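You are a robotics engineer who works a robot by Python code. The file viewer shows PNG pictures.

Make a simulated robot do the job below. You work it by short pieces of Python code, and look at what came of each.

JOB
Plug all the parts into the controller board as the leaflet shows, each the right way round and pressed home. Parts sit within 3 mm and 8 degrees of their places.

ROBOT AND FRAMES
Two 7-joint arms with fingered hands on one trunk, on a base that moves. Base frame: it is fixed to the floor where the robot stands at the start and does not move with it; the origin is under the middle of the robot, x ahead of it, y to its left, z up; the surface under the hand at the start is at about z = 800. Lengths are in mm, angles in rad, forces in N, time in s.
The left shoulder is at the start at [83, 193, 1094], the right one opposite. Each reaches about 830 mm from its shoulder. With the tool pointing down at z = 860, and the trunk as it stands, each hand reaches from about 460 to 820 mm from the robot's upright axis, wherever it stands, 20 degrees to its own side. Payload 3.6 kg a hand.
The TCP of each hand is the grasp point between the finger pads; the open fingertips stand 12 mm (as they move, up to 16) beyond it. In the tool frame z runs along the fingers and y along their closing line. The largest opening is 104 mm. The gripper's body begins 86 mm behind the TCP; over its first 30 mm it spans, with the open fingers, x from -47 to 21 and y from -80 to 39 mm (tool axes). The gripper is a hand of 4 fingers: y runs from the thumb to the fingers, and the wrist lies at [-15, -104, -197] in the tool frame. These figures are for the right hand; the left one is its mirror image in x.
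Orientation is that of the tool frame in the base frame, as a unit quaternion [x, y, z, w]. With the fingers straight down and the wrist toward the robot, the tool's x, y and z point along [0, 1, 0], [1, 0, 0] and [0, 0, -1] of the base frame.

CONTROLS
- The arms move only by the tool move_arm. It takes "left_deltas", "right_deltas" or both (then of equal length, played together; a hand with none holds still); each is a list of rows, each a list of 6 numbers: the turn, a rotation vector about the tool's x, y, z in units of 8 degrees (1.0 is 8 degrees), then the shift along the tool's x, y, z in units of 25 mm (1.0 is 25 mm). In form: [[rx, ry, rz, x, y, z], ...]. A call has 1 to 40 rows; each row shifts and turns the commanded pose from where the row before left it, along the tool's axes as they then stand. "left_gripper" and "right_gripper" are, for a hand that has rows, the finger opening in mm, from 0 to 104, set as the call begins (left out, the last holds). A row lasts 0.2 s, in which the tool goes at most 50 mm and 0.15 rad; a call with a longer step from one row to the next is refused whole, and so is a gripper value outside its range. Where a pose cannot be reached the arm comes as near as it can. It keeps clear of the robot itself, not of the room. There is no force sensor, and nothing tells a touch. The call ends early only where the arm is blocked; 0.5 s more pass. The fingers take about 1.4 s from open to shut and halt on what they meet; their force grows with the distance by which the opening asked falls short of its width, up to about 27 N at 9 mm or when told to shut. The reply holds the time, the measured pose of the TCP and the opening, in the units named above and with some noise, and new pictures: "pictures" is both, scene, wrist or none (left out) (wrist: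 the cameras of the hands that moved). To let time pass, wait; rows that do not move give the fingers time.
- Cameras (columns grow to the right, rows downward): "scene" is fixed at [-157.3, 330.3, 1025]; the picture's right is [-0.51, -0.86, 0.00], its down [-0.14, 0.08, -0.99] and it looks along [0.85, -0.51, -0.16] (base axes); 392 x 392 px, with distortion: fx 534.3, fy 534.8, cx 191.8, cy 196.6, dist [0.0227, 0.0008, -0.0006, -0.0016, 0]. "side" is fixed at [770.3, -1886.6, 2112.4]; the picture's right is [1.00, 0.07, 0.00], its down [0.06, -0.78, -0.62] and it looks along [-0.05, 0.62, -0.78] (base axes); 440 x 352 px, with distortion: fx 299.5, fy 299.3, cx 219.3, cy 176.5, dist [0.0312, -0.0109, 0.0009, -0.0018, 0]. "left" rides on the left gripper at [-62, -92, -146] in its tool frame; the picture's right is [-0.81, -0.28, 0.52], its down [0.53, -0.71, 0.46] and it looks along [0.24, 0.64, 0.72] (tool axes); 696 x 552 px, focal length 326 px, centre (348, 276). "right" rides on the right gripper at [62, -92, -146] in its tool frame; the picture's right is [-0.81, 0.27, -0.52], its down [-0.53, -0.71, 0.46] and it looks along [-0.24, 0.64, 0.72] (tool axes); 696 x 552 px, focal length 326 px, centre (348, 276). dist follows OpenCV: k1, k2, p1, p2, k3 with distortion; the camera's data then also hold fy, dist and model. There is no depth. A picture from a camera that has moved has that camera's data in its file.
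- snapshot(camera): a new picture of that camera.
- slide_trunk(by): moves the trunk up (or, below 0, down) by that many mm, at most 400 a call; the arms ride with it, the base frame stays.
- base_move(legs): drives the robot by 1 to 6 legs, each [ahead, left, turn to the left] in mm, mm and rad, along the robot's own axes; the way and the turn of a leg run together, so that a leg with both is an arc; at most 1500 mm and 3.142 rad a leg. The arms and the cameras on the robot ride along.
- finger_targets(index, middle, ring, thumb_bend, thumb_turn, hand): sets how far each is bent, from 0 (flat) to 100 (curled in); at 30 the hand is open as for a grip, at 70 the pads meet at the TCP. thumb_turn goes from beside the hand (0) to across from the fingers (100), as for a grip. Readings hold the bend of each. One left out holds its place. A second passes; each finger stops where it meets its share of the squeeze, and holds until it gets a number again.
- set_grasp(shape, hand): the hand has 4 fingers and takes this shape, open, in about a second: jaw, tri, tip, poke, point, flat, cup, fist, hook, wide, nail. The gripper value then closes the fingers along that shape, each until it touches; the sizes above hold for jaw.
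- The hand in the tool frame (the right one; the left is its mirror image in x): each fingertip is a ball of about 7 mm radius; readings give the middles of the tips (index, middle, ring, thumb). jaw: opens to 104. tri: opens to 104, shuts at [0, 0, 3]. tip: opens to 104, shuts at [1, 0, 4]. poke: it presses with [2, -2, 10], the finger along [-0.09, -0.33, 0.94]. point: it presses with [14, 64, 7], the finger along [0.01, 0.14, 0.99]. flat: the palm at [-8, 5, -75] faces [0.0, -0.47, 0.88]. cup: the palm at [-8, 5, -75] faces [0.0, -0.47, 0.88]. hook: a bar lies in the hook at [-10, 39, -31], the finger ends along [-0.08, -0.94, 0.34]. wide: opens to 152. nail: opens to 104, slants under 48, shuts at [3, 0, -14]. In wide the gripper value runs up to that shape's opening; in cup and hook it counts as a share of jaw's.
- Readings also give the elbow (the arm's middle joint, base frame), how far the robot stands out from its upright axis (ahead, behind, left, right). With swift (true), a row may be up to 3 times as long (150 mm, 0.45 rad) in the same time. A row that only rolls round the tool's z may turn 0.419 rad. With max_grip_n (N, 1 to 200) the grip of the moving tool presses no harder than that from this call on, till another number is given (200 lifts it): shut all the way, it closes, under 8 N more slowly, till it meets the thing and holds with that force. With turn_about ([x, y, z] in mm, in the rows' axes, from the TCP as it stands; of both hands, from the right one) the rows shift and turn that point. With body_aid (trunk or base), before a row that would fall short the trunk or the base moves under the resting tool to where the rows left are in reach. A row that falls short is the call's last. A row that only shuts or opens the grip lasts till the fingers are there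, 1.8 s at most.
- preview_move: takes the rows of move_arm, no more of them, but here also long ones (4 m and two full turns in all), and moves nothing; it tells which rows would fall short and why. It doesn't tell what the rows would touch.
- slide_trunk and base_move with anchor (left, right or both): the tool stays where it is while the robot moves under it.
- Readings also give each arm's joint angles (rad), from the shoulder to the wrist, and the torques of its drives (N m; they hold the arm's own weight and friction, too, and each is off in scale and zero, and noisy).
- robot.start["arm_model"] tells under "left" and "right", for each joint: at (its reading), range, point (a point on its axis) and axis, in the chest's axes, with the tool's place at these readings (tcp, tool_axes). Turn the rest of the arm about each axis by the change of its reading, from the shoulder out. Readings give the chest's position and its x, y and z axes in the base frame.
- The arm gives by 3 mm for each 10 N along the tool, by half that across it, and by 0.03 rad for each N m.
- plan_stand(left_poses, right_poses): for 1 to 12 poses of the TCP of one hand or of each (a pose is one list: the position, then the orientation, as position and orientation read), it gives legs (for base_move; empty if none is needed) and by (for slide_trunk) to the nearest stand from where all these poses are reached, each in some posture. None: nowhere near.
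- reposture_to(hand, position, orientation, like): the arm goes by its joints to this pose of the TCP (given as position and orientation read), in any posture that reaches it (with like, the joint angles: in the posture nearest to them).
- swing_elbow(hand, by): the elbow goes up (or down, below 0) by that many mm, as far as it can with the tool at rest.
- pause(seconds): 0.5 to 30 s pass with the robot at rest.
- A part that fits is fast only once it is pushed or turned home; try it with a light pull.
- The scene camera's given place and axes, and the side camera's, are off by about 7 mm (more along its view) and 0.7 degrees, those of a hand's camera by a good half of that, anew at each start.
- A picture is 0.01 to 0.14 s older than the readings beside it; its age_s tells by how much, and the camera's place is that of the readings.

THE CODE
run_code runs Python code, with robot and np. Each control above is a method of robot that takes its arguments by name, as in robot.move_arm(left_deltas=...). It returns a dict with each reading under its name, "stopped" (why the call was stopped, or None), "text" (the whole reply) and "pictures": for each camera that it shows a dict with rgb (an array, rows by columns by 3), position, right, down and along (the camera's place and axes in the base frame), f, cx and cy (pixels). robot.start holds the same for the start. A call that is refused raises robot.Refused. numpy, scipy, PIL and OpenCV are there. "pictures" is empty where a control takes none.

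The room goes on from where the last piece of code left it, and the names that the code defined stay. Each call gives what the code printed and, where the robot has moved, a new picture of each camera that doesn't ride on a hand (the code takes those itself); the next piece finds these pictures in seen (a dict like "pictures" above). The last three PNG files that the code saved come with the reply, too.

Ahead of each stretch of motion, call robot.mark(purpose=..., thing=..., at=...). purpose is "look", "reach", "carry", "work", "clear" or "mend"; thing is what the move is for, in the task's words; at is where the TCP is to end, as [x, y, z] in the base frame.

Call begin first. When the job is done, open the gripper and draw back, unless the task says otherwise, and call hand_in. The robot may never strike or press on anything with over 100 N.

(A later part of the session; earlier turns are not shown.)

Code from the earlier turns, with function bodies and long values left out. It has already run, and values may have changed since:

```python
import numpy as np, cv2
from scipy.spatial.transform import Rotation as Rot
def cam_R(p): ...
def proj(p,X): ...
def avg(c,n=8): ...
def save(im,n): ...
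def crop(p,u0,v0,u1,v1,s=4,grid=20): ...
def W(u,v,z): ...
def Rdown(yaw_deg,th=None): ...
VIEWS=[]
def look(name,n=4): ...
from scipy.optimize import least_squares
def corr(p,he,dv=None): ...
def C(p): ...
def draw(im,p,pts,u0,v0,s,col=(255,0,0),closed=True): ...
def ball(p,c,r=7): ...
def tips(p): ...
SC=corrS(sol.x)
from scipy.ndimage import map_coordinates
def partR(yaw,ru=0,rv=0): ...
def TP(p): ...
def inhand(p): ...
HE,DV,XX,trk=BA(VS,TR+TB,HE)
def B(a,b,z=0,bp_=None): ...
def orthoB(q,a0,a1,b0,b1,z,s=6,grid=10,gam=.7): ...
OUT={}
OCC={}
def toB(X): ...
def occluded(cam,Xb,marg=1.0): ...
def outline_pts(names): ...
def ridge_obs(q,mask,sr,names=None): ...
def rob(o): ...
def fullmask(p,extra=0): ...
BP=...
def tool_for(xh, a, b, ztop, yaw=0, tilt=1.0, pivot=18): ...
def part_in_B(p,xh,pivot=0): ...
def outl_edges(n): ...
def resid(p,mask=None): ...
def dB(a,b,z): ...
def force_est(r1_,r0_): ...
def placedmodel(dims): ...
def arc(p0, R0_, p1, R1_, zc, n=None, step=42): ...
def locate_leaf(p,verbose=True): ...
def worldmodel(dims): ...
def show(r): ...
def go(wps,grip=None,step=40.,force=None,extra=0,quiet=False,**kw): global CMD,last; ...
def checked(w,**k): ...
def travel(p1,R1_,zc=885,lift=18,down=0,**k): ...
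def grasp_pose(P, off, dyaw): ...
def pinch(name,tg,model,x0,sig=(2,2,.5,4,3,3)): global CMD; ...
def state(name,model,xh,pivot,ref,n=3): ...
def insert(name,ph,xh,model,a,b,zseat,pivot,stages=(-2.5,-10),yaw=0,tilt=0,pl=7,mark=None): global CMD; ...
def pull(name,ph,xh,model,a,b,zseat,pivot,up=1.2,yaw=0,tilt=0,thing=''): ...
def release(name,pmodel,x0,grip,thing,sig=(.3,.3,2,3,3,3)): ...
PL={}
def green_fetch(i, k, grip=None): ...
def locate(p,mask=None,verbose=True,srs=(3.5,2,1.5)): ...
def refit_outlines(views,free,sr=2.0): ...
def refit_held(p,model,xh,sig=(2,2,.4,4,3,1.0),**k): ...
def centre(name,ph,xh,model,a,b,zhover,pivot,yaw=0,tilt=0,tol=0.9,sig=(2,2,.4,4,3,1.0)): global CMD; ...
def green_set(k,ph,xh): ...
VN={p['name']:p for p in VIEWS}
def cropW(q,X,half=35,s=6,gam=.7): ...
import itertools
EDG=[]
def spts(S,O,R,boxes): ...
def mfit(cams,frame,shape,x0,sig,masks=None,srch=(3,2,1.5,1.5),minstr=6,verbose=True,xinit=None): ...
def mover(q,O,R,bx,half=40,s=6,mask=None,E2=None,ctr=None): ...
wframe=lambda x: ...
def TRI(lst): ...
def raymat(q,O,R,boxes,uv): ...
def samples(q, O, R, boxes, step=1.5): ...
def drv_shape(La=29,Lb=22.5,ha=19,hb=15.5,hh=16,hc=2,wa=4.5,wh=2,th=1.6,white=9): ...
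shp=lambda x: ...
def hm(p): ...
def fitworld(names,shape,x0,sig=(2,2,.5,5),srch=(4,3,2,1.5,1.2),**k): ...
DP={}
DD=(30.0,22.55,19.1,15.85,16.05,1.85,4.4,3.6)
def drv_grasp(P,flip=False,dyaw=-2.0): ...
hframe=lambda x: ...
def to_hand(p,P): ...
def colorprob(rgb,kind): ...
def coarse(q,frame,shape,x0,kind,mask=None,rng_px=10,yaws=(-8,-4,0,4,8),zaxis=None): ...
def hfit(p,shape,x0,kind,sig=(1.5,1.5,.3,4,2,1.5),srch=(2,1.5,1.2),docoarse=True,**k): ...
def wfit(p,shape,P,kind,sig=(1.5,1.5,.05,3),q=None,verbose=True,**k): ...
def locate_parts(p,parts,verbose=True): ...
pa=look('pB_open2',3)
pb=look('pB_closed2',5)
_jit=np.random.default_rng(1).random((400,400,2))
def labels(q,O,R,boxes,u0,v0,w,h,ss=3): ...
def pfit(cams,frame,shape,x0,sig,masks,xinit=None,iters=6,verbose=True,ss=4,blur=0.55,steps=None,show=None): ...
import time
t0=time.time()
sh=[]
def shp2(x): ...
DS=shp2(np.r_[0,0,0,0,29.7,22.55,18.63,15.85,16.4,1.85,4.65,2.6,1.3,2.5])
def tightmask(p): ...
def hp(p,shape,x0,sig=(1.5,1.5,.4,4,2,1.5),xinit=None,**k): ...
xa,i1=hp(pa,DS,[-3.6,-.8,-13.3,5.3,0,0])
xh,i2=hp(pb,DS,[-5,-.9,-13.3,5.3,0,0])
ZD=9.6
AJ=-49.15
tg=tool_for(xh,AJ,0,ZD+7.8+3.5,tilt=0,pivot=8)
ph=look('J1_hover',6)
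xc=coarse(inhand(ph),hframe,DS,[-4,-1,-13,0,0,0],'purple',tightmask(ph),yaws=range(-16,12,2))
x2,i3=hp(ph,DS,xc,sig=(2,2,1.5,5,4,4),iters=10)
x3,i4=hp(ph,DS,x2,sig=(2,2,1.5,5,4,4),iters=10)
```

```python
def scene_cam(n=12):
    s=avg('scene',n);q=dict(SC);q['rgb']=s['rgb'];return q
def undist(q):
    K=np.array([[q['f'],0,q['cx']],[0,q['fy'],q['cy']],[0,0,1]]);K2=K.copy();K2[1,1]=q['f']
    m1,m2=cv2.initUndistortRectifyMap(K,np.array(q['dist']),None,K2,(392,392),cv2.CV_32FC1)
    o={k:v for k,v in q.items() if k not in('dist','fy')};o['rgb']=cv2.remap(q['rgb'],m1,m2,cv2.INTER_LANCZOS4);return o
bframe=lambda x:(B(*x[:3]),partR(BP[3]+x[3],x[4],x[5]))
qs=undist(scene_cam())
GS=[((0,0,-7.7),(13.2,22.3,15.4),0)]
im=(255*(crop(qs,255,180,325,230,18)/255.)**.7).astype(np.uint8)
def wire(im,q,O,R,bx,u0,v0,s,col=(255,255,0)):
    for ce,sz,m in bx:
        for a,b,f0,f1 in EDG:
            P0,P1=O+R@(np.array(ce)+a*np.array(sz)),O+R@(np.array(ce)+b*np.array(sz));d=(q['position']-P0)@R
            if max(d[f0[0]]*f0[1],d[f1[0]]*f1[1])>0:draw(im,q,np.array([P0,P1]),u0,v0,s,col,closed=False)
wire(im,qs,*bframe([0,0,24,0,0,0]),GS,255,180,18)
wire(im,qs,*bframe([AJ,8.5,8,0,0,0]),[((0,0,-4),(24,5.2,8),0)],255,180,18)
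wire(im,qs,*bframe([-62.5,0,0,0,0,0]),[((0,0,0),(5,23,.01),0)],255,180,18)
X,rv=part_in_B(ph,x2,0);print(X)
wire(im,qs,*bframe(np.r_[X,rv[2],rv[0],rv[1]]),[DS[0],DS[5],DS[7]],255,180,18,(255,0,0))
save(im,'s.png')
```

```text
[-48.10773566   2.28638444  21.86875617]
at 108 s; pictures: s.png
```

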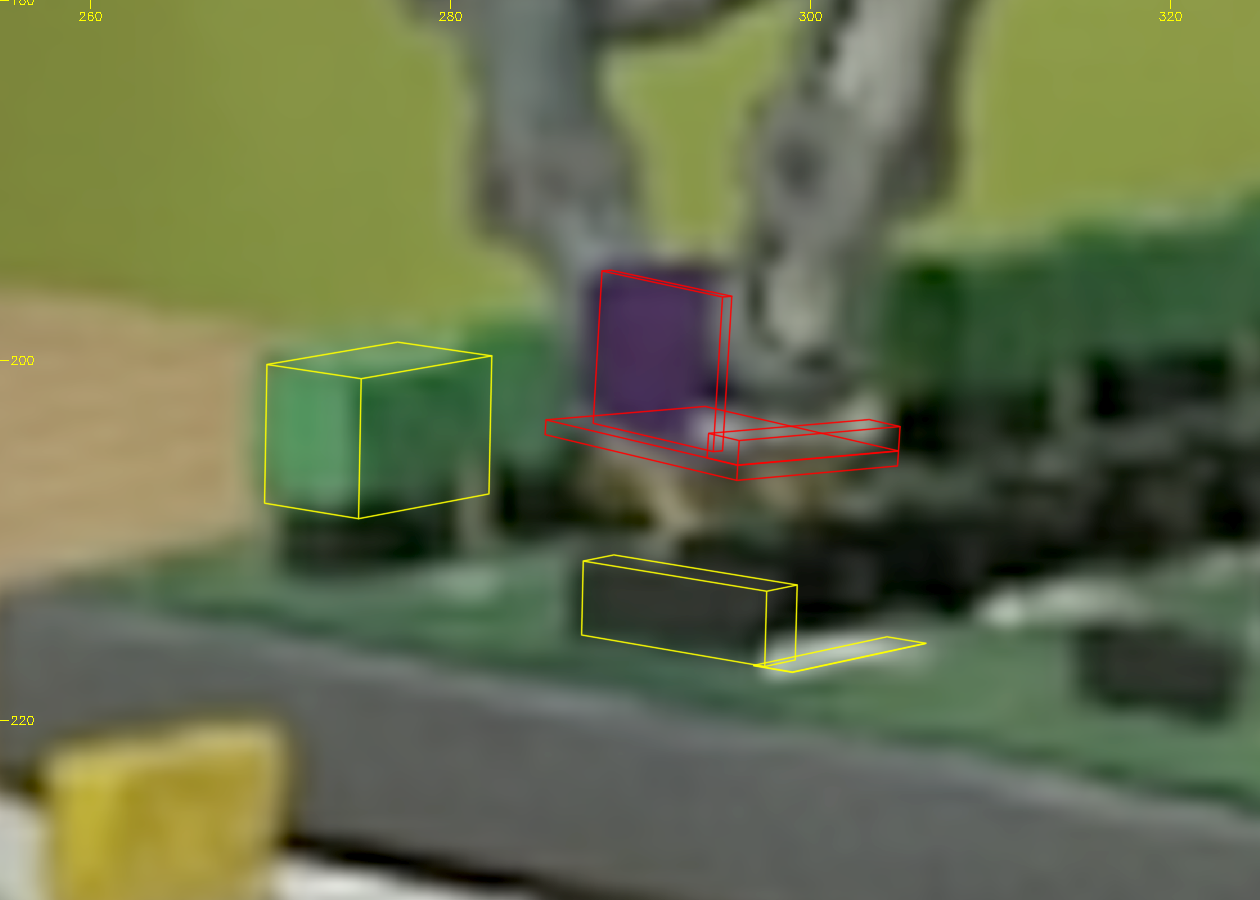

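```python
def hp2(p,shape,x0,kind=None,sig=(2,2,.03,5,2.5,1.0),yaws=range(-14,15,2),**k):
    x0=np.array(x0,float);x0[5]=0
    xi=coarse(inhand(p),hframe,shape,np.r_[x0[:4],0,0],kind,tightmask(p),yaws=yaws,rng_px=8) if kind else x0
    x0[:2]=xi[:2];x0[3]=xi[3]
    return hp(p,shape,x0,sig=sig,xinit=xi,iters=8,**k)
xh,i1=hp2(ph,DS,[-4.8,1.3,-13.15,-3,0,0]);print(part_in_B(ph,xh,8))
CMD=list(TP(ph));t=tool_for(xh,AJ,0,ZD+7.8+2.0,tilt=0,pivot=8);go([(t[0],t[1],3)])
ph=look('J1_hover2',6);locate(ph);xh,i2=hp2(ph,DS,xh);print(part_in_B(ph,xh,8),last['right_fingertips'])
save(np.vstack([i1,i2]),'a.png')
```

```text
pfit [ -4.82   1.24 -13.15  -3.26   0.83  -0.15] sd [0.1  0.07 0.03 0.26 0.33 0.5 ] res [6.2] it 4
(array([-49.11905903,   3.07796948,  15.64276971]), array([  1.0040206 ,  -0.09711169, -10.42484753]))
t 109.1 T [ 534.8 -491.3  859.3] yaw 1.9 m-c [-0.1 -0.8  1. ] w 12.9 elbow [ 245. -624. 1241.] stopped None
loc J1_hover2 dv [-0.03  0.49 -0.08  0.03  0.19  0.03] n 270 med 0.13 TCP_B [-43.74  -0.83  32.35] rot [ 0.15 -0.02 -3.19]
pfit [ -4.77   1.03 -13.15  -2.47   1.02   0.07] sd [0.09 0.05 0.03 0.21 0.26 0.44] res [6.1] it 5
(array([-48.62715692,   0.06793443,  11.21245828]), array([0.98996064, 0.26682951, 0.72374414])) [[1.4, 13.4, 4.1], [-8.2, -2.4, -58.2], [-26.2, -3.8, -66.1], [1.6, -13.9, 1.4]]
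at 109 s; pictures: scene, side, a.png
```

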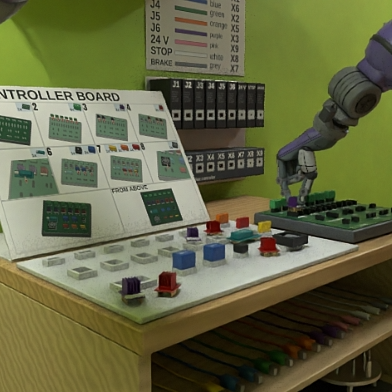

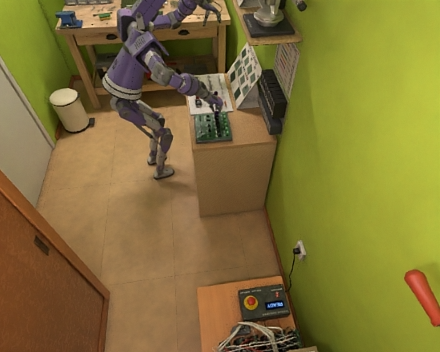

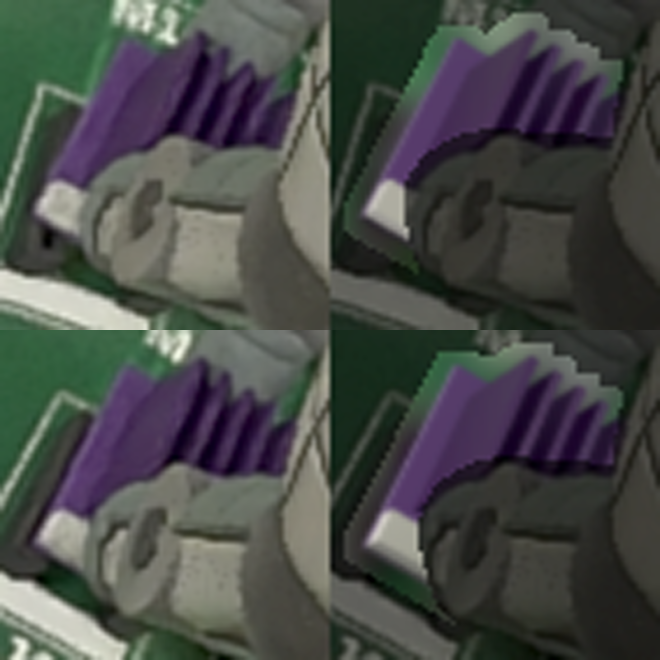

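```python
VN={p['name']:p for p in VIEWS}
save(orthoB(C(VN['J1_hover']),-160,-60,-220,20,0,5.8),'b.png')
OUT['BUZ']=[-104,-184.5,21,22];OCC['sBUZ']=[-104,-184.5,10,18,0,8]
BV2=[VN[n] for n in('M1_way','M3_hover','M5_hover','M6_hover','J1_hover','J1_hover2')]
refit_outlines(BV2,['PROC','K1','K2','FAN','BUZ'],sr=2.5);refit_outlines(BV2,['PROC','K1','K2','FAN','BUZ'],sr=1.5)
print({k:np.round(v,2).tolist() for k,v in OUT.items() if k[0] not in 'MJ' or k[1]=='1'})
locate(ph);print(part_in_B(ph,xh,8))
def state2(name,shape,xh,pivot,ref,n=3,ims=None,**k):
    p=look(name,n);locate(p,verbose=False);x2,im=hp(p,shape,xh,sig=(2,2,.03,5,3,1.5),verbose=False);X,rv=part_in_B(p,x2,pivot)
    print(name,'TCP',toB(TP(p)[0]).round(2),'cmd',toB(CMD[0]).round(2),'tip',X.round(2),'rot',rv.round(1),'inhand',x2.round(1),'F',force_est(p['r'],ref['r']))
    if ims is not None:ims.append(im)
    return p,x2
def start_in(ph,xh,a,b,zseat,pivot,s,thing,yaw=0,pl=7.8,tilt=0):
    global CMD
    CMD=list(TP(ph))
    robot.mark(purpose='work',thing='press '+thing+' home',at=tool_for(xh,a,b,zseat,yaw,tilt,pivot)[0].tolist())
    zt=min(part_in_B(ph,xh,0)[0][2]-.3,zseat+pl+1.0)
    t0=tool_for(xh,a,b,zt,yaw,tilt,pivot);t=tool_for(xh,a,b,zseat+s,yaw,tilt,pivot)
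    go([(t0[0],t0[1],3),(t[0],t[1],2.5)],quiet=True)
ims=[]
start_in(ph,xh,AJ,0,ZD,8,-1.5,'purple driver into J1')
p,x2=state2('J1_a',DS,xh,8,ph,ims=ims);save(ims[0],'a.png')
```

```text
[ 0.   -0.04  0.2  -0.07] {('BUZ', -1, 0): np.float64(-0.47), ('BUZ', 0, -1): np.float64(0.18), ('BUZ', 0, 1): np.float64(-0.4), ('BUZ', 1, 0): np.float64(0.13), ('FAN', 0, 1): np.float64(0.35), ('FAN', 1, 0): np.float64(-0.0), ('K1', -1, 0): np.float64(-0.11), ('K1', 0, -1): np.float64(0.03), ('K1', 0, 1): np.float64(-0.01), ('K1', 1, 0): np.float64(-0.07), ('K2', -1, 0): np.float64(-0.11), ('K2', 0, -1): np.float64(-0.52), ('K2', 0, 1): np.float64(-0.57), ('K2', 1, 0): np.float64(-0.04), ('PROC', -1, 0): np.float64(-0.38), ('PROC', 0, -1): np.float64(0.02), ('PROC', 0, 1): np.float64(-0.05), ('PROC', 1, 0): np.float64(-0.03)} 0.07005934381168492
[ 0.    0.    0.02 -0.01] {('BUZ', -1, 0): np.float64(-0.01), ('BUZ', 0, -1): np.float64(-0.03), ('BUZ', 0, 1): np.float64(-0.03), ('BUZ', 1, 0): np.float64(-0.01), ('FAN', 0, 1): np.float64(-0.0), ('FAN', 1, 0): np.float64(-0.03), ('K1', -1, 0): np.float64(-0.03), ('K1', 0, -1): np.float64(-0.01), ('K1', 0, 1): np.float64(-0.01), ('K1', 1, 0): np.float64(-0.02), ('K2', -1, 0): np.float64(-0.02), ('K2', 0, -1): np.float64(-0.01), ('K2', 0, 1): np.float64(-0.01), ('K2', 1, 0): np.float64(-0.01), ('PROC', -1, 0): np.float64(-0.03), ('PROC', 0, -1): np.float64(-0.0), ('PROC', 0, 1): np.float64(-0.0), ('PROC', 1, 0): np.float64(-0.02)} 0.06971892703569292
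{'M1': [0.0, -0.0, 17.5, 26.67], 'J1': [-49.31, -0.0, 34.25, 26.67], 'PROC': [-104.27, -20.69, 31.74, 61.76], 'FAN': [-155.24, -20.82, 43.47, 43.84], 'K1': [-104.22, -90.78, 22.68, 29.73], 'F1': [-155.23, -90.69, 13.0, 32.0], 'K2': [-104.2, -136.75, 22.7, 29.73], 'BUZ': [-104.18, -184.64, 21.6, 21.42]}
loc J1_hover2 dv [-0.86  0.22 -0.31  0.03  0.07  0.14] n 245 med 0.06 TCP_B [-44.17  -0.8   32.35] rot [ 0.02 -0.04 -3.31]
(array([-49.01840899,   0.08546913,  11.19785209]), array([0.97241686, 0.14395263, 0.83516144]))
J1_a TCP [-43.02   0.17  27.58] cmd [-44.33  -0.97  21.25] tip [-48.01   1.44   6.41] rot [ 3.  -0.7 -0.5] inhand [ -5.1   1.  -13.2  -3.    2.8  -0.5] F [-2.9 -0.5 14. ]
at 111 s; pictures: scene, side, b.png, a.png
```

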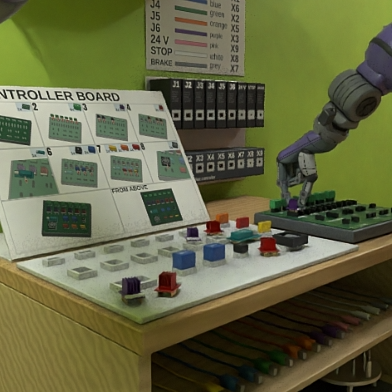

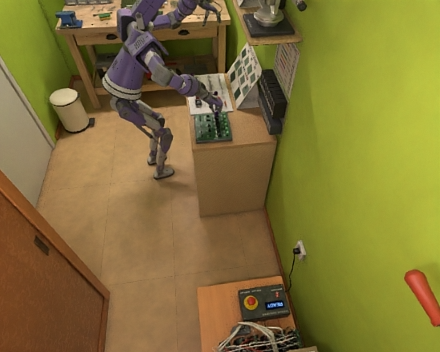

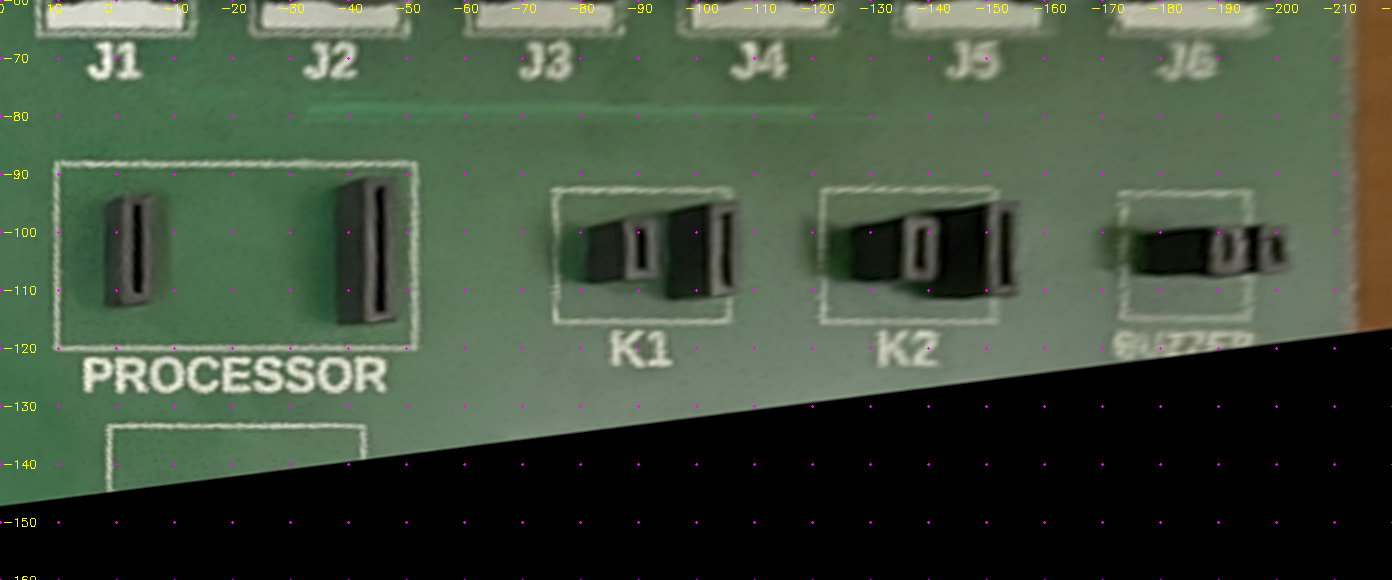

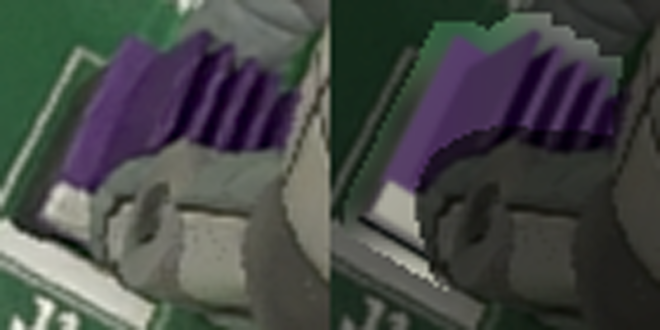

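```python
def partB(p,x):
    X,rv=part_in_B(p,x,0);return np.r_[X,rv[2],rv[0],rv[1]]
xb=partB(p,x2);print(xb)
q=C(p);im=(255*(crop(q,285,305,365,385,12)/255.)**.7).astype(np.uint8)
wire(im,q,*bframe([AJ,8.5,8,0,0,0]),[((0,0,-4),(24,5.2,8),0),((0,0,0),(20.5,1.7,.01),0)],285,305,12,(0,255,255))
wire(im,q,*bframe(xb),[DS[0],DS[5],DS[7]],285,305,12)
save(im,'a.png')
qs=undist(scene_cam());im=(255*(crop(qs,270,185,320,225,22)/255.)**.7).astype(np.uint8)
save(im,'s0.png')
wire(im,qs,*bframe([AJ,8.5,8,0,0,0]),[((0,0,-4),(24,5.2,8),0)],270,185,22)
wire(im,qs,*bframe(xb),[DS[0],DS[5],DS[7]],270,185,22,(255,0,0));save(im,'s.png')
print(p['r']['right_fingertips'])
```

```text
[-48.11765954   1.02123842  14.39525955  -0.54257714   3.00293396  -0.73062183]
[[0.8, 12.4, 2.6], [-8.2, -2.4, -58.2], [-26.2, -3.8, -66.1], [1.6, -13.9, 1.4]]
at 111 s; pictures: a.png, s0.png, s.png
```

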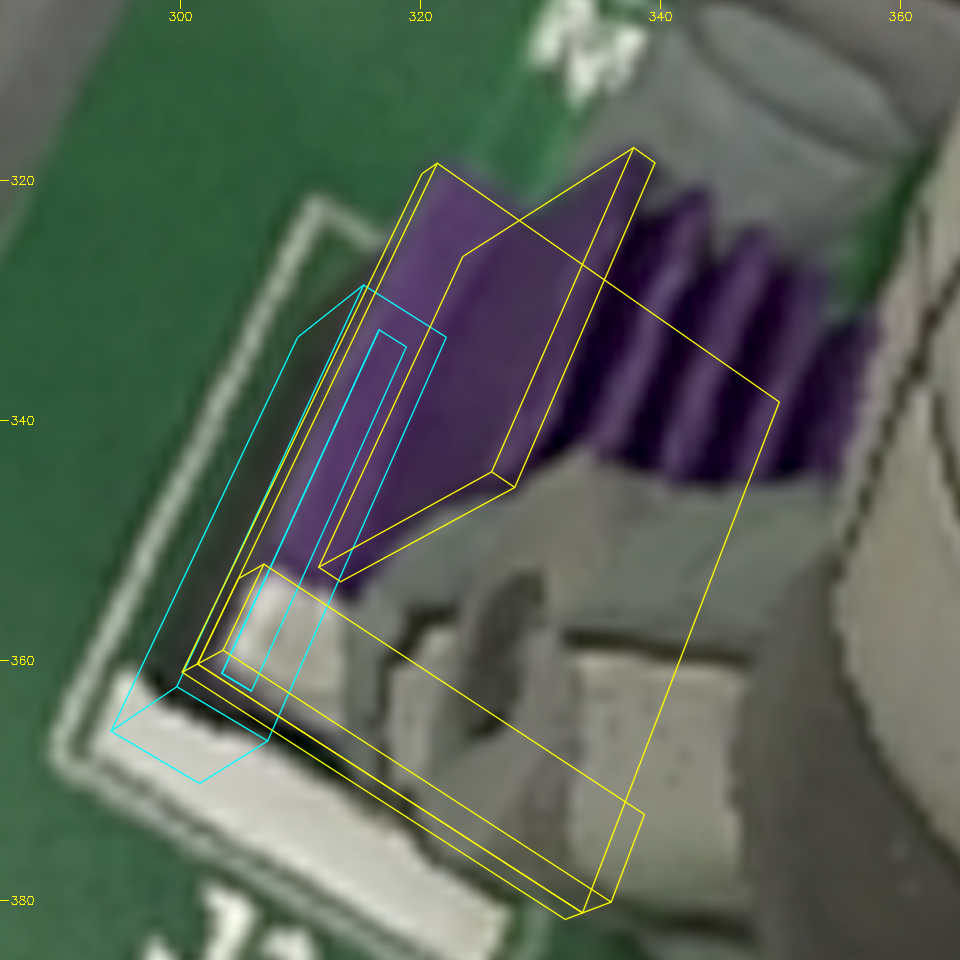

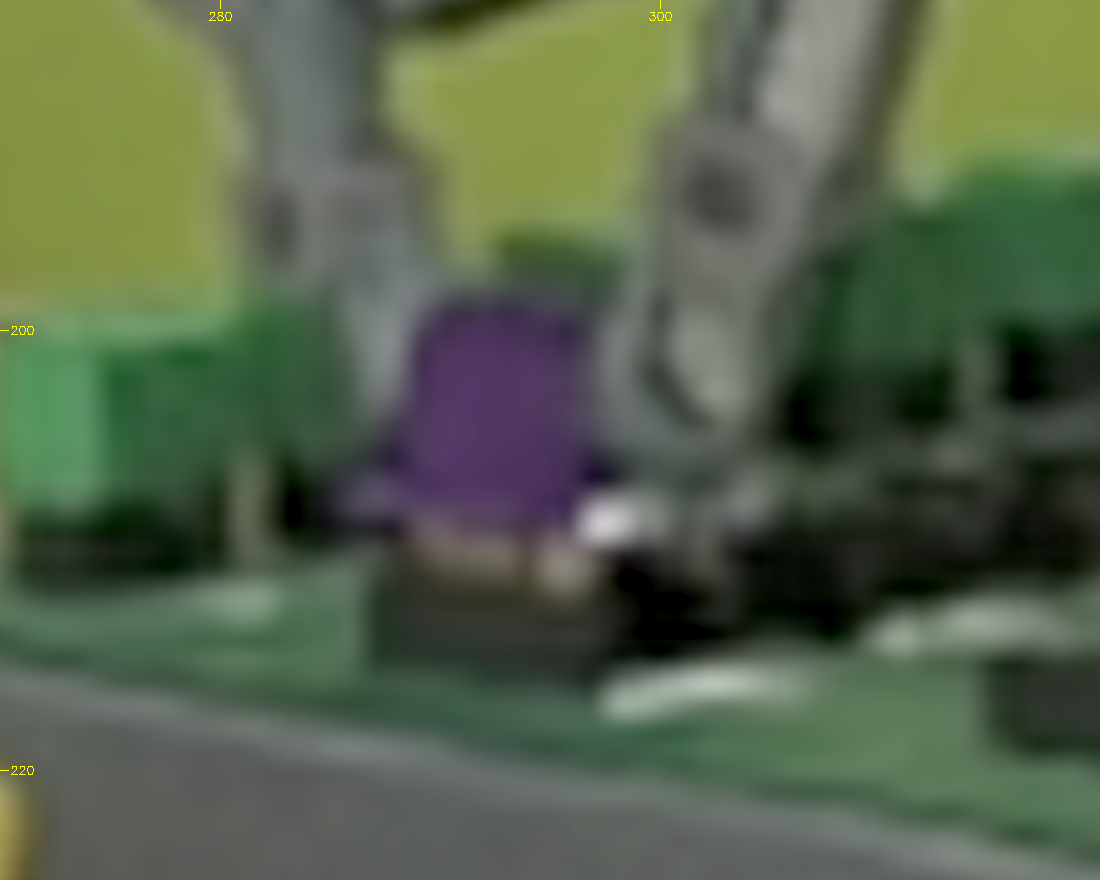

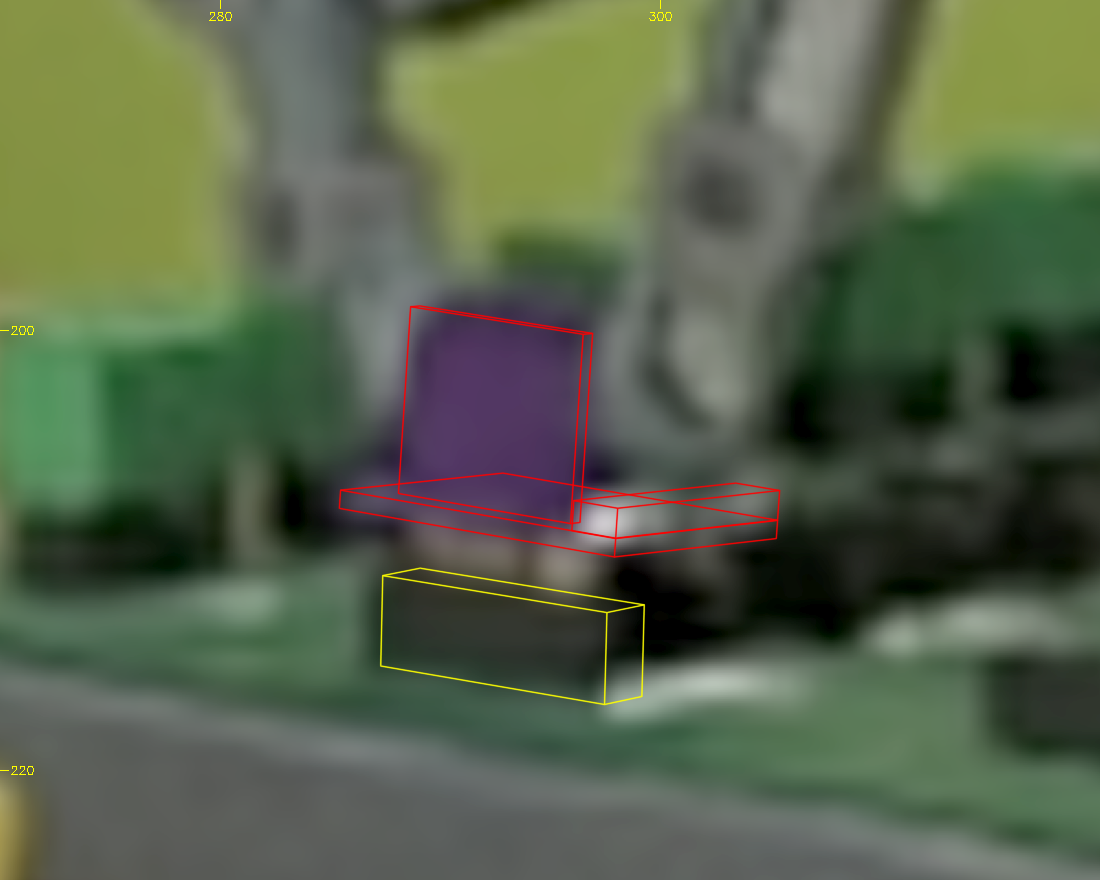

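```python
locate(p);print(resid(p))
ims=[]
for pp in (VN['J1_hover'],ph,p):
    im=orthoB(C(pp),-75,-20,-20,20,0,11,5)
    a,b,da,db=OUT['J1'];cv2.rectangle(im,(int((20-b-db/2)*11),int((-20-a-da/2)*11)),(int((20-b+db/2)*11),int((-20-a+da/2)*11)),(255,0,0),1);ims.append(im)
save(np.hstack(ims),'a.png')
save(np.hstack([orthoB(C(VN[n]),-75,-20,-20,20,8,11,5) for n in ('M1_way','M1_hover','M3_hover')]),'b.png')
```

```text
loc J1_a dv [-0.3   1.04 -0.28  0.15 -0.02  0.18] n 153 med 0.08 TCP_B [-43.02   0.17  27.58] rot [-0.34  0.15 -2.41]
{('M1', 0, 1): (-0.01, 9), ('J1', 0, 1): (-0.04, 13), ('J3', 0, 1): (-0.28, 2), ('M4', -1, 0): (-0.67, 2), ('M4', 0, 1): (-0.39, 1), ('M4', 0, -1): (0.34, 1), ('J4', 0, 1): (0.04, 14), ('M5', -1, 0): (-0.97, 2), ('M5', 0, 1): (-0.09, 2), ('J5', 0, 1): (0.0, 12), ('J6', 0, 1): (-0.03, 11), ('PROC', -1, 0): (-0.01, 23), ('PROC', 0, 1): (0.01, 18), ('PROC', 0, -1): (-0.0, 18), ('FAN', 0, 1): (0.04, 5), ('K1', -1, 0): (-0.14, 2), ('K1', 0, 1): (-0.03, 12), ('K2', 0, 1): (0.02, 7)}
at 111 s; pictures: a.png, b.png
```

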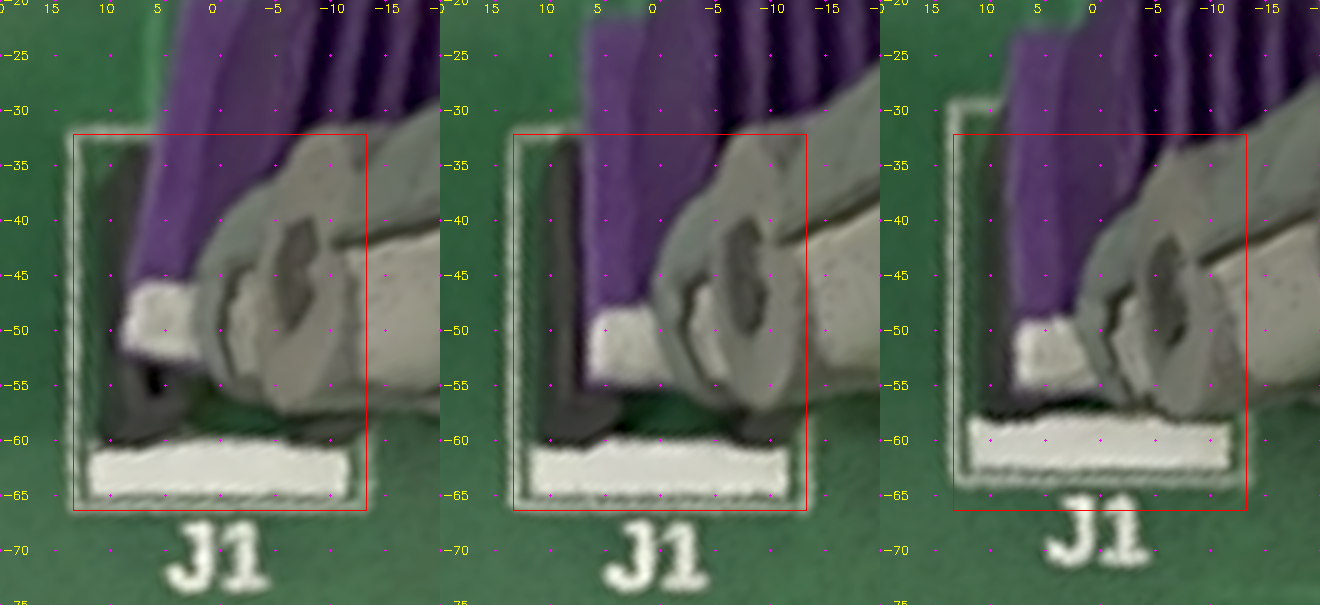

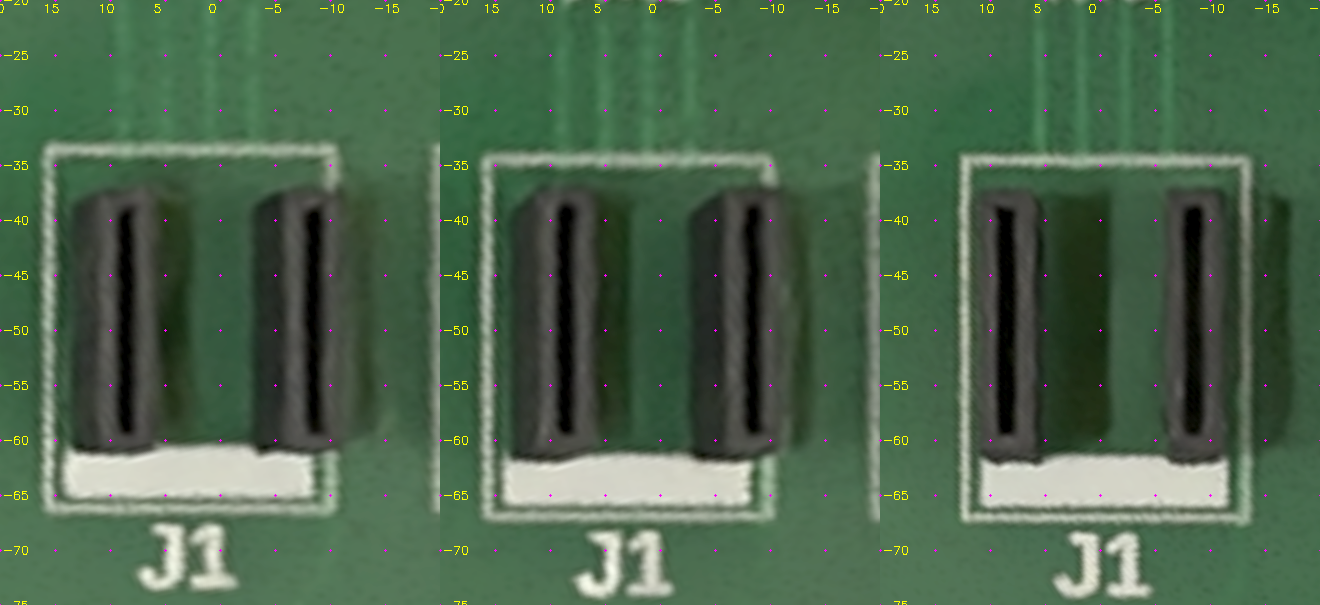

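```python
def locate(p,mask=None,verbose=True,srs=(2,1.5,1.5)):
    mask=fullmask(p) if mask is None else mask
    q=corr(p,HE);Pb,Tb,I=outline_pts(list(OUT));X=W(*BP[:3])+Pb@partR(BP[3]).T;c=proj(q,X)
    ok=(c[:,0]>12)&(c[:,0]<684)&(c[:,1]>12)&(c[:,1]<540)&~occluded(q['position'],Pb)&((X-q['position'])@q['along']>20)
    ok[ok]=cv2.dilate(mask,np.ones((13,13),np.uint8))[c[ok,1].astype(int),c[ok,0].astype(int)]==0
    X=X[ok];g=q['rgb'].astype(np.float32)@np.array([.5,.2,.3],np.float32)
    th_=cv2.GaussianBlur(np.minimum(g-cv2.morphologyEx(g,cv2.MORPH_OPEN,np.ones((4,4),np.uint8)),40),(0,0),0.8)
    best=None
    for d in itertools.product(np.arange(-4.2,4.3,.6),np.arange(-4.2,4.3,.6),(-3,-1.5,0,1.5,3)):
        c=proj(q,X-np.array(d));sc=map_coordinates(th_,[c[:,1],c[:,0]],order=1).mean()-0.05*np.dot(d,d)
        if best is None or sc>best[0]:best=(sc,d)
    dv=np.r_[best[1],0,0,0.];sg=np.array([1.5,1.5,1.5,.2,.15,.15])
    for sr in srs:
        Pb,c,n,I=ridge_obs(corr(p,HE,dv),mask,sr);X=W(*BP[:3])+Pb@partR(BP[3]).T
        if len(Pb)<15: raise RuntimeError('few ridge points')
        s=least_squares(lambda d:np.r_[rob(((proj(corr(p,HE,d),X)-c)*n).sum(1)/0.2)*.7,d/sg],dv,x_scale=sg);dv=s.x
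    DV[p['name']]=dv
    tp,Rt=TP(p);med=np.median(np.abs(s.fun[:-6]))/.7*.2;frac=len(Pb)/max(1,ok.sum())
    if verbose or med>0.17 or frac<0.75:print('loc',p['name'],'dv',dv.round(2),'n',len(Pb),'/',ok.sum(),'med %.2f'%med,'TCP_B',toB(tp).round(2),'rot',np.degrees(Rot.from_matrix(Rdown(BP[3]).T@Rt).as_rotvec()).round(2))
    return tp,Rt
for n in ('J1_hover','J1_hover2'):locate(VN[n])
locate(p);x2,im=hp(p,DS,x2,sig=(2,2,.03,5,3,1.5));print(part_in_B(p,x2,8),toB(CMD[0]))
```

```text
loc J1_hover dv [-0.27  0.6  -0.44 -0.04  0.06  0.03] n 301 / 324 med 0.07 TCP_B [-44.6    1.02  36.61] rot [0.05 0.1  7.16]
loc J1_hover2 dv [-0.87  0.2  -0.3   0.04  0.07  0.14] n 244 / 294 med 0.06 TCP_B [-44.17  -0.8   32.36] rot [ 0.02 -0.03 -3.31]
loc J1_a dv [-2.13  1.08 -0.75 -0.04  0.06  0.18] n 237 / 278 med 0.07 TCP_B [-45.11   0.11  27.07] rot [-0.22 -0.01 -2.4 ]
pfit [ -5.4    1.14 -13.15  -2.91   3.16  -0.28] sd [0.1  0.1  0.03 0.31 0.45 0.56] res [6.9] it 5
(array([-50.44490148,   1.46608378,   5.90857748]), array([ 3.16602026, -0.35438442, -0.49617278])) [-44.3251718   -0.96730835  21.25302056]
at 111 s; pictures: none, as the robot has not moved
```

```python
xb=partB(p,x2);print(xb)
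q=C(p);im=(255*(crop(q,285,305,365,385,12)/255.)**.7).astype(np.uint8)
wire(im,q,*bframe([AJ,8.5,8,0,0,0]),[((0,0,-4),(23.6,5.0,8),0)],285,305,12,(0,255,255))
wire(im,q,*bframe(xb),[DS[0],DS[5],DS[7]],285,305,12)
save(im,'a.png')
sh=[]
xg=pfit([qs],bframe,lambda x:GS,[0,0,24,0,0,0],[3,.01,3,.01,.01,.01],[None],show=sh,steps=np.array([.6,.6,.6,1,1,1]))
PINS=[((0,8.5*k,-1.6-3.9),(20,1.2,7.8),1) for k in(-1,1)]
m=np.zeros((392,392),np.uint8);m[190:207,297:312]=1;m[211:,:]=1
xs=pfit([qs],bframe,lambda x:DS+PINS,xb,[3,.01,3,.01,.01,.01],[m],show=sh,steps=np.array([.6,.6,.6,1,1,1]))
im=(255*(crop(qs,270,185,320,225,22)/255.)**.7).astype(np.uint8)
wire(im,qs,*bframe([AJ,8.5,8,0,0,0]),[((0,0,-4),(23.6,5,8),0)],270,185,22)
wire(im,qs,*bframe(xb),[DS[0],DS[5],DS[7],PINS[1]],270,185,22,(255,0,0));save(im,'s.png');save(np.hstack(sh),'b.png')
```

```text
[-50.49627035   1.02447142  13.89621416  -0.49617278   3.16602026  -0.35438442]
pfit [ 0.54  0.   24.88  0.    0.    0.  ] sd [0.7  0.01 0.45 0.01 0.01 0.01] res [9.1] it 4
pfit [-49.73   1.02  14.43  -0.5    3.17  -0.35] sd [0.38 0.01 0.29 0.01 0.01 0.01] res [9.1] it 2
at 111 s; pictures: a.png, s.png, b.png
```

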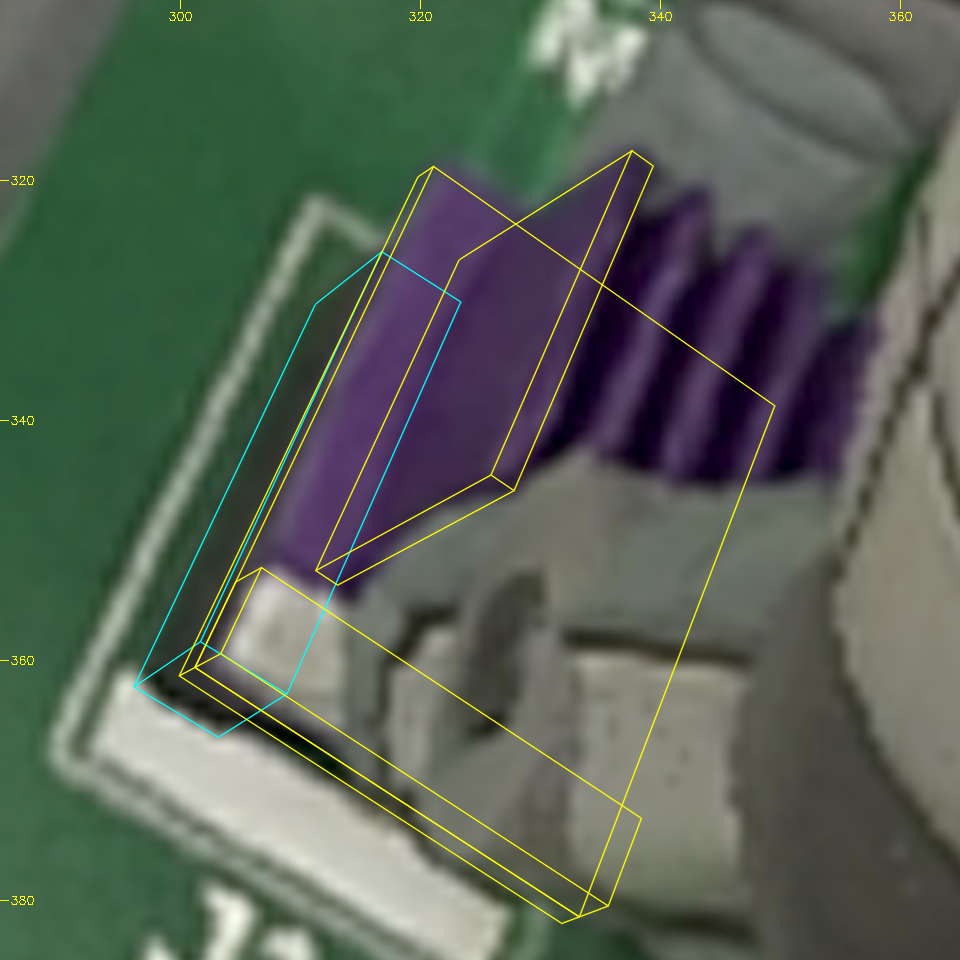

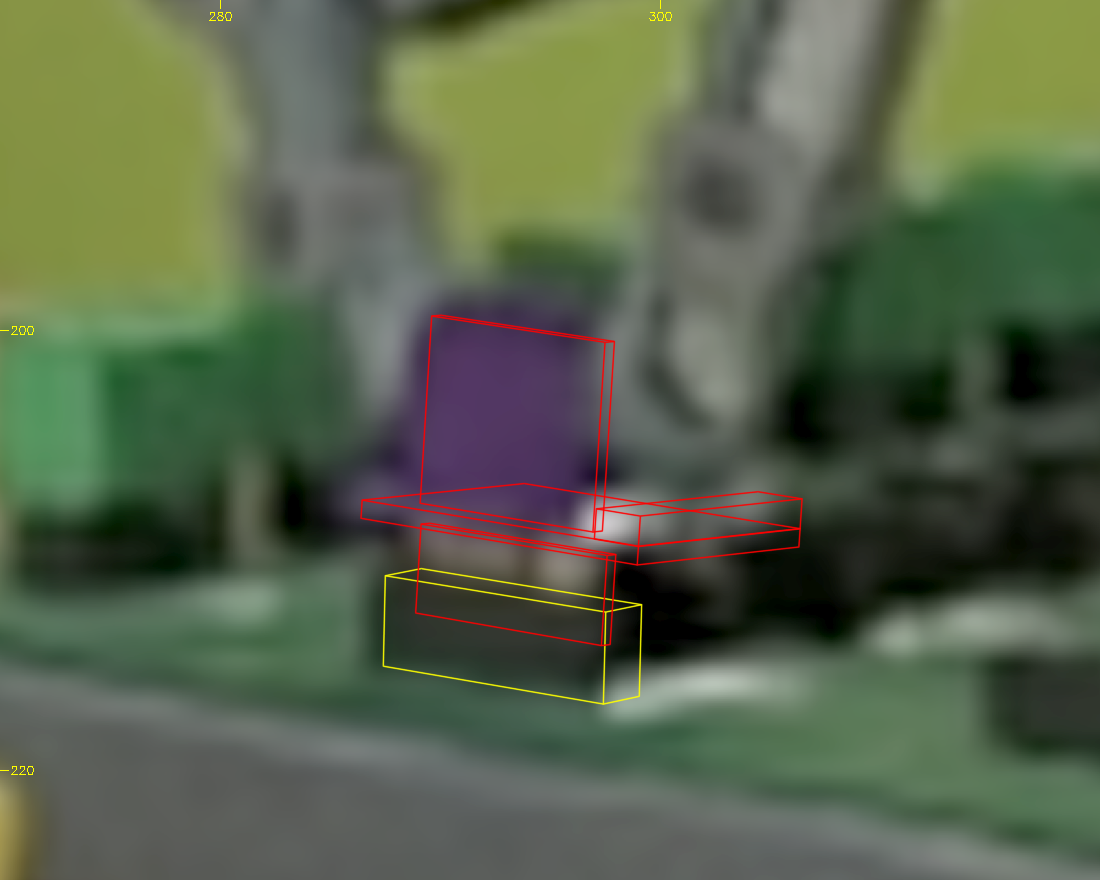

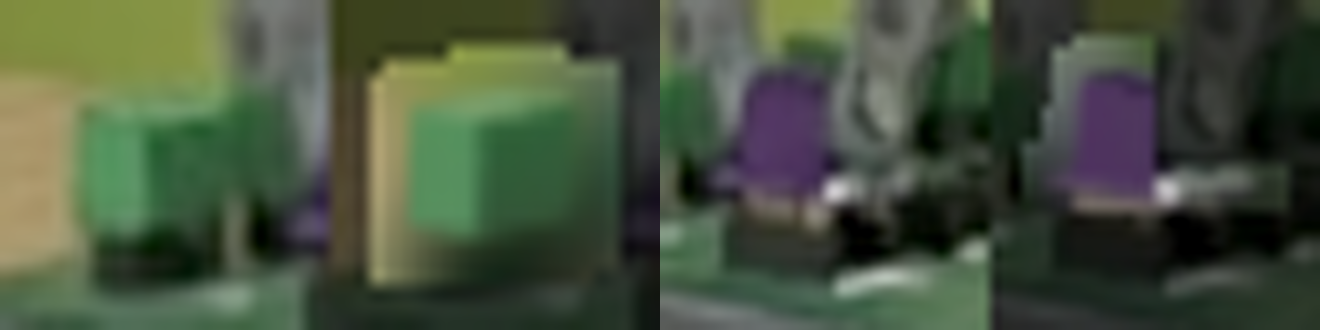

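```python
go([(CMD[0]+dB(0.7,-0.5,-5),CMD[1],2.5)],quiet=True);ims=[]
p,x2=state2('J1_b',DS,xh,8,ph,ims=ims);save(ims[0],'a.png')
save((255*(crop(avg('scene',10),270,185,320,225,22)/255.)**.7).astype(np.uint8),'s.png')
```

```text
J1_b TCP [-44.81   0.29  23.37] cmd [-43.63  -1.47  16.25] tip [-49.53   1.14   2.21] rot [ 2.1 -0.9  0.2] inhand [ -4.8   0.8 -13.2  -2.2   2.1  -0.9] F [-3.7 -0.3 16.3]
at 112 s; pictures: scene, side, a.png, s.png
```

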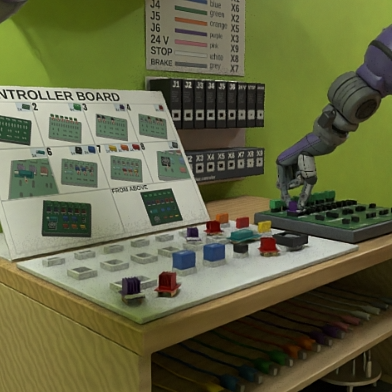

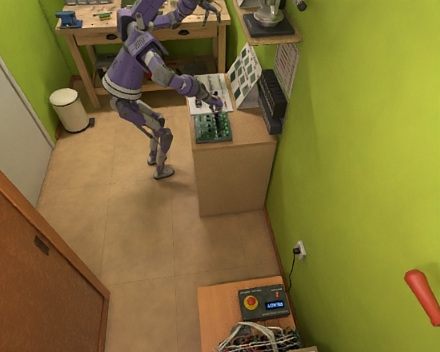

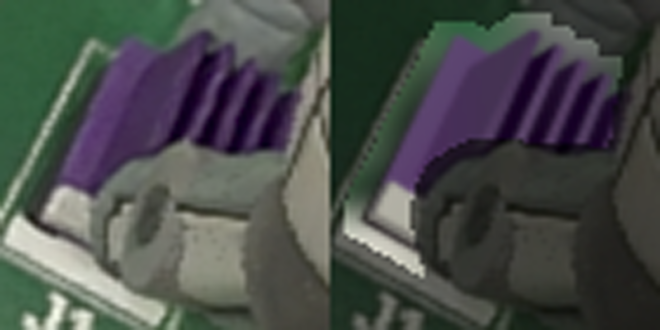

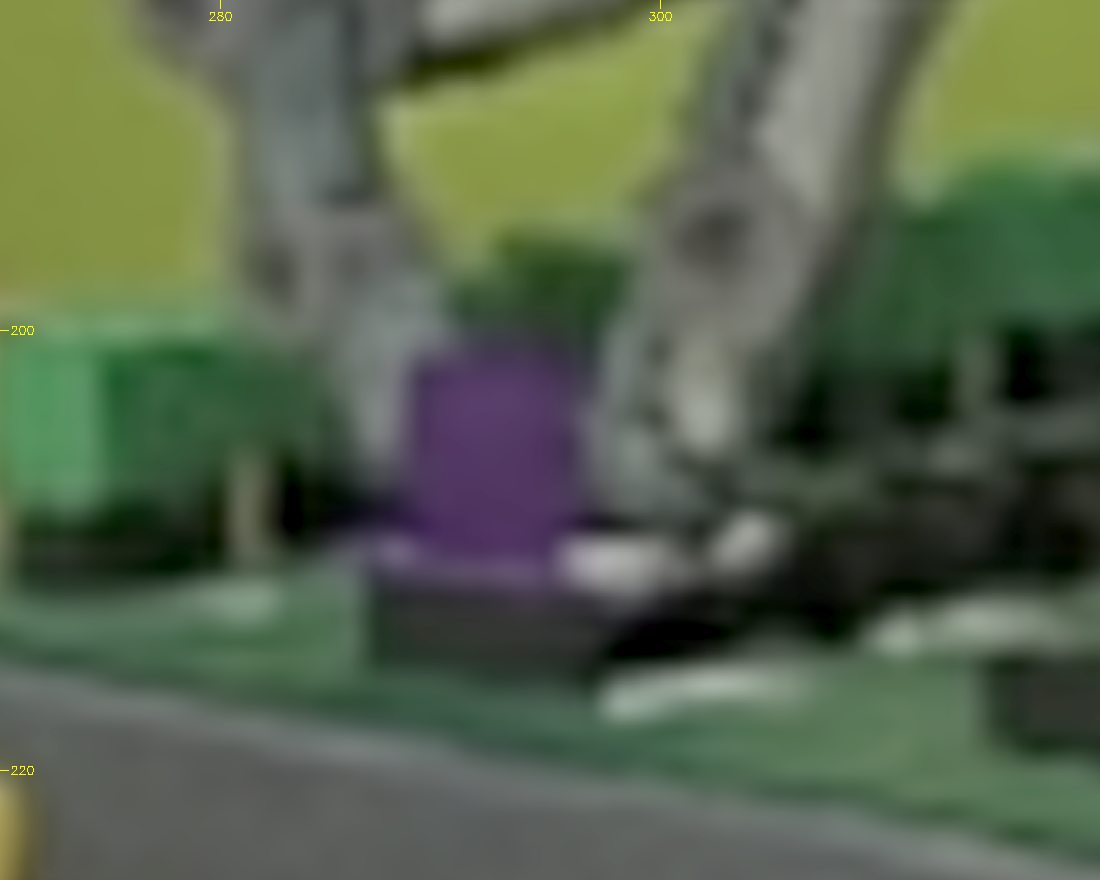

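```python
go([(CMD[0]+dB(0,0,-4.5),CMD[1],2.3)],quiet=True)
p,x2=state2('J1_home',DS,xh,8,ph)
tph=toB(TP(p)[0])
robot.mark(purpose='work',thing='light pull on purple driver in J1',at=B(*tph).tolist())
go([(B(tph[0]+.3,tph[1]-.6,tph[2]+2.6),CMD[1],7)],quiet=True)
p,x2=state2('J1_pull',DS,xh,8,ph)
def release2(name,shape,x0,grip,thing,sig=(.3,.3,2,3,2,2)):
    robot.mark(purpose='clear',thing=thing,at=(CMD[0]+[0,0,20]).tolist())
    go([],grip=grip,extra=1,quiet=True)
    p=look(name+'_rel',5);locate(p,verbose=False);sh=[]
    x=pfit([C(p)],bframe,lambda x:shape,x0,sig,[tightmask(p)],show=sh);PL[name]=p
    return p,x,sh[0]
p,x,im=release2('J1',DS,[AJ,0,ZD,0,0,0],29,'purple driver in J1');save(im,'a.png')
OCC['D1']=[AJ,0,30,22.6,7,12];OCC['D1h']=[AJ+1.85,0,19,16,7,26]
```

```text
J1_home TCP [-44.91   0.28  23.09] cmd [-43.63  -1.47  11.75] tip [-49.72   1.09   1.93] rot [ 2.2 -0.2  0.2] inhand [ -4.9   0.7 -13.2  -2.3   2.2  -0.2] F [-7.8 -0.  28.6]
J1_pull TCP [-44.86   0.19  23.86] cmd [-44.61  -0.32  25.69] tip [-49.6    1.18   2.72] rot [ 1.9 -0.8  0.9] inhand [ -4.8   0.9 -13.2  -1.5   1.8  -0.9] F [ 0.1  0.2 -3.1]
pfit [-48.9   -0.17   9.22   1.57   0.08   0.12] sd [0.09 0.07 0.14 0.19 0.24 0.4 ] res [5.3] it 5
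at 115 s; pictures: scene, side, a.png
```

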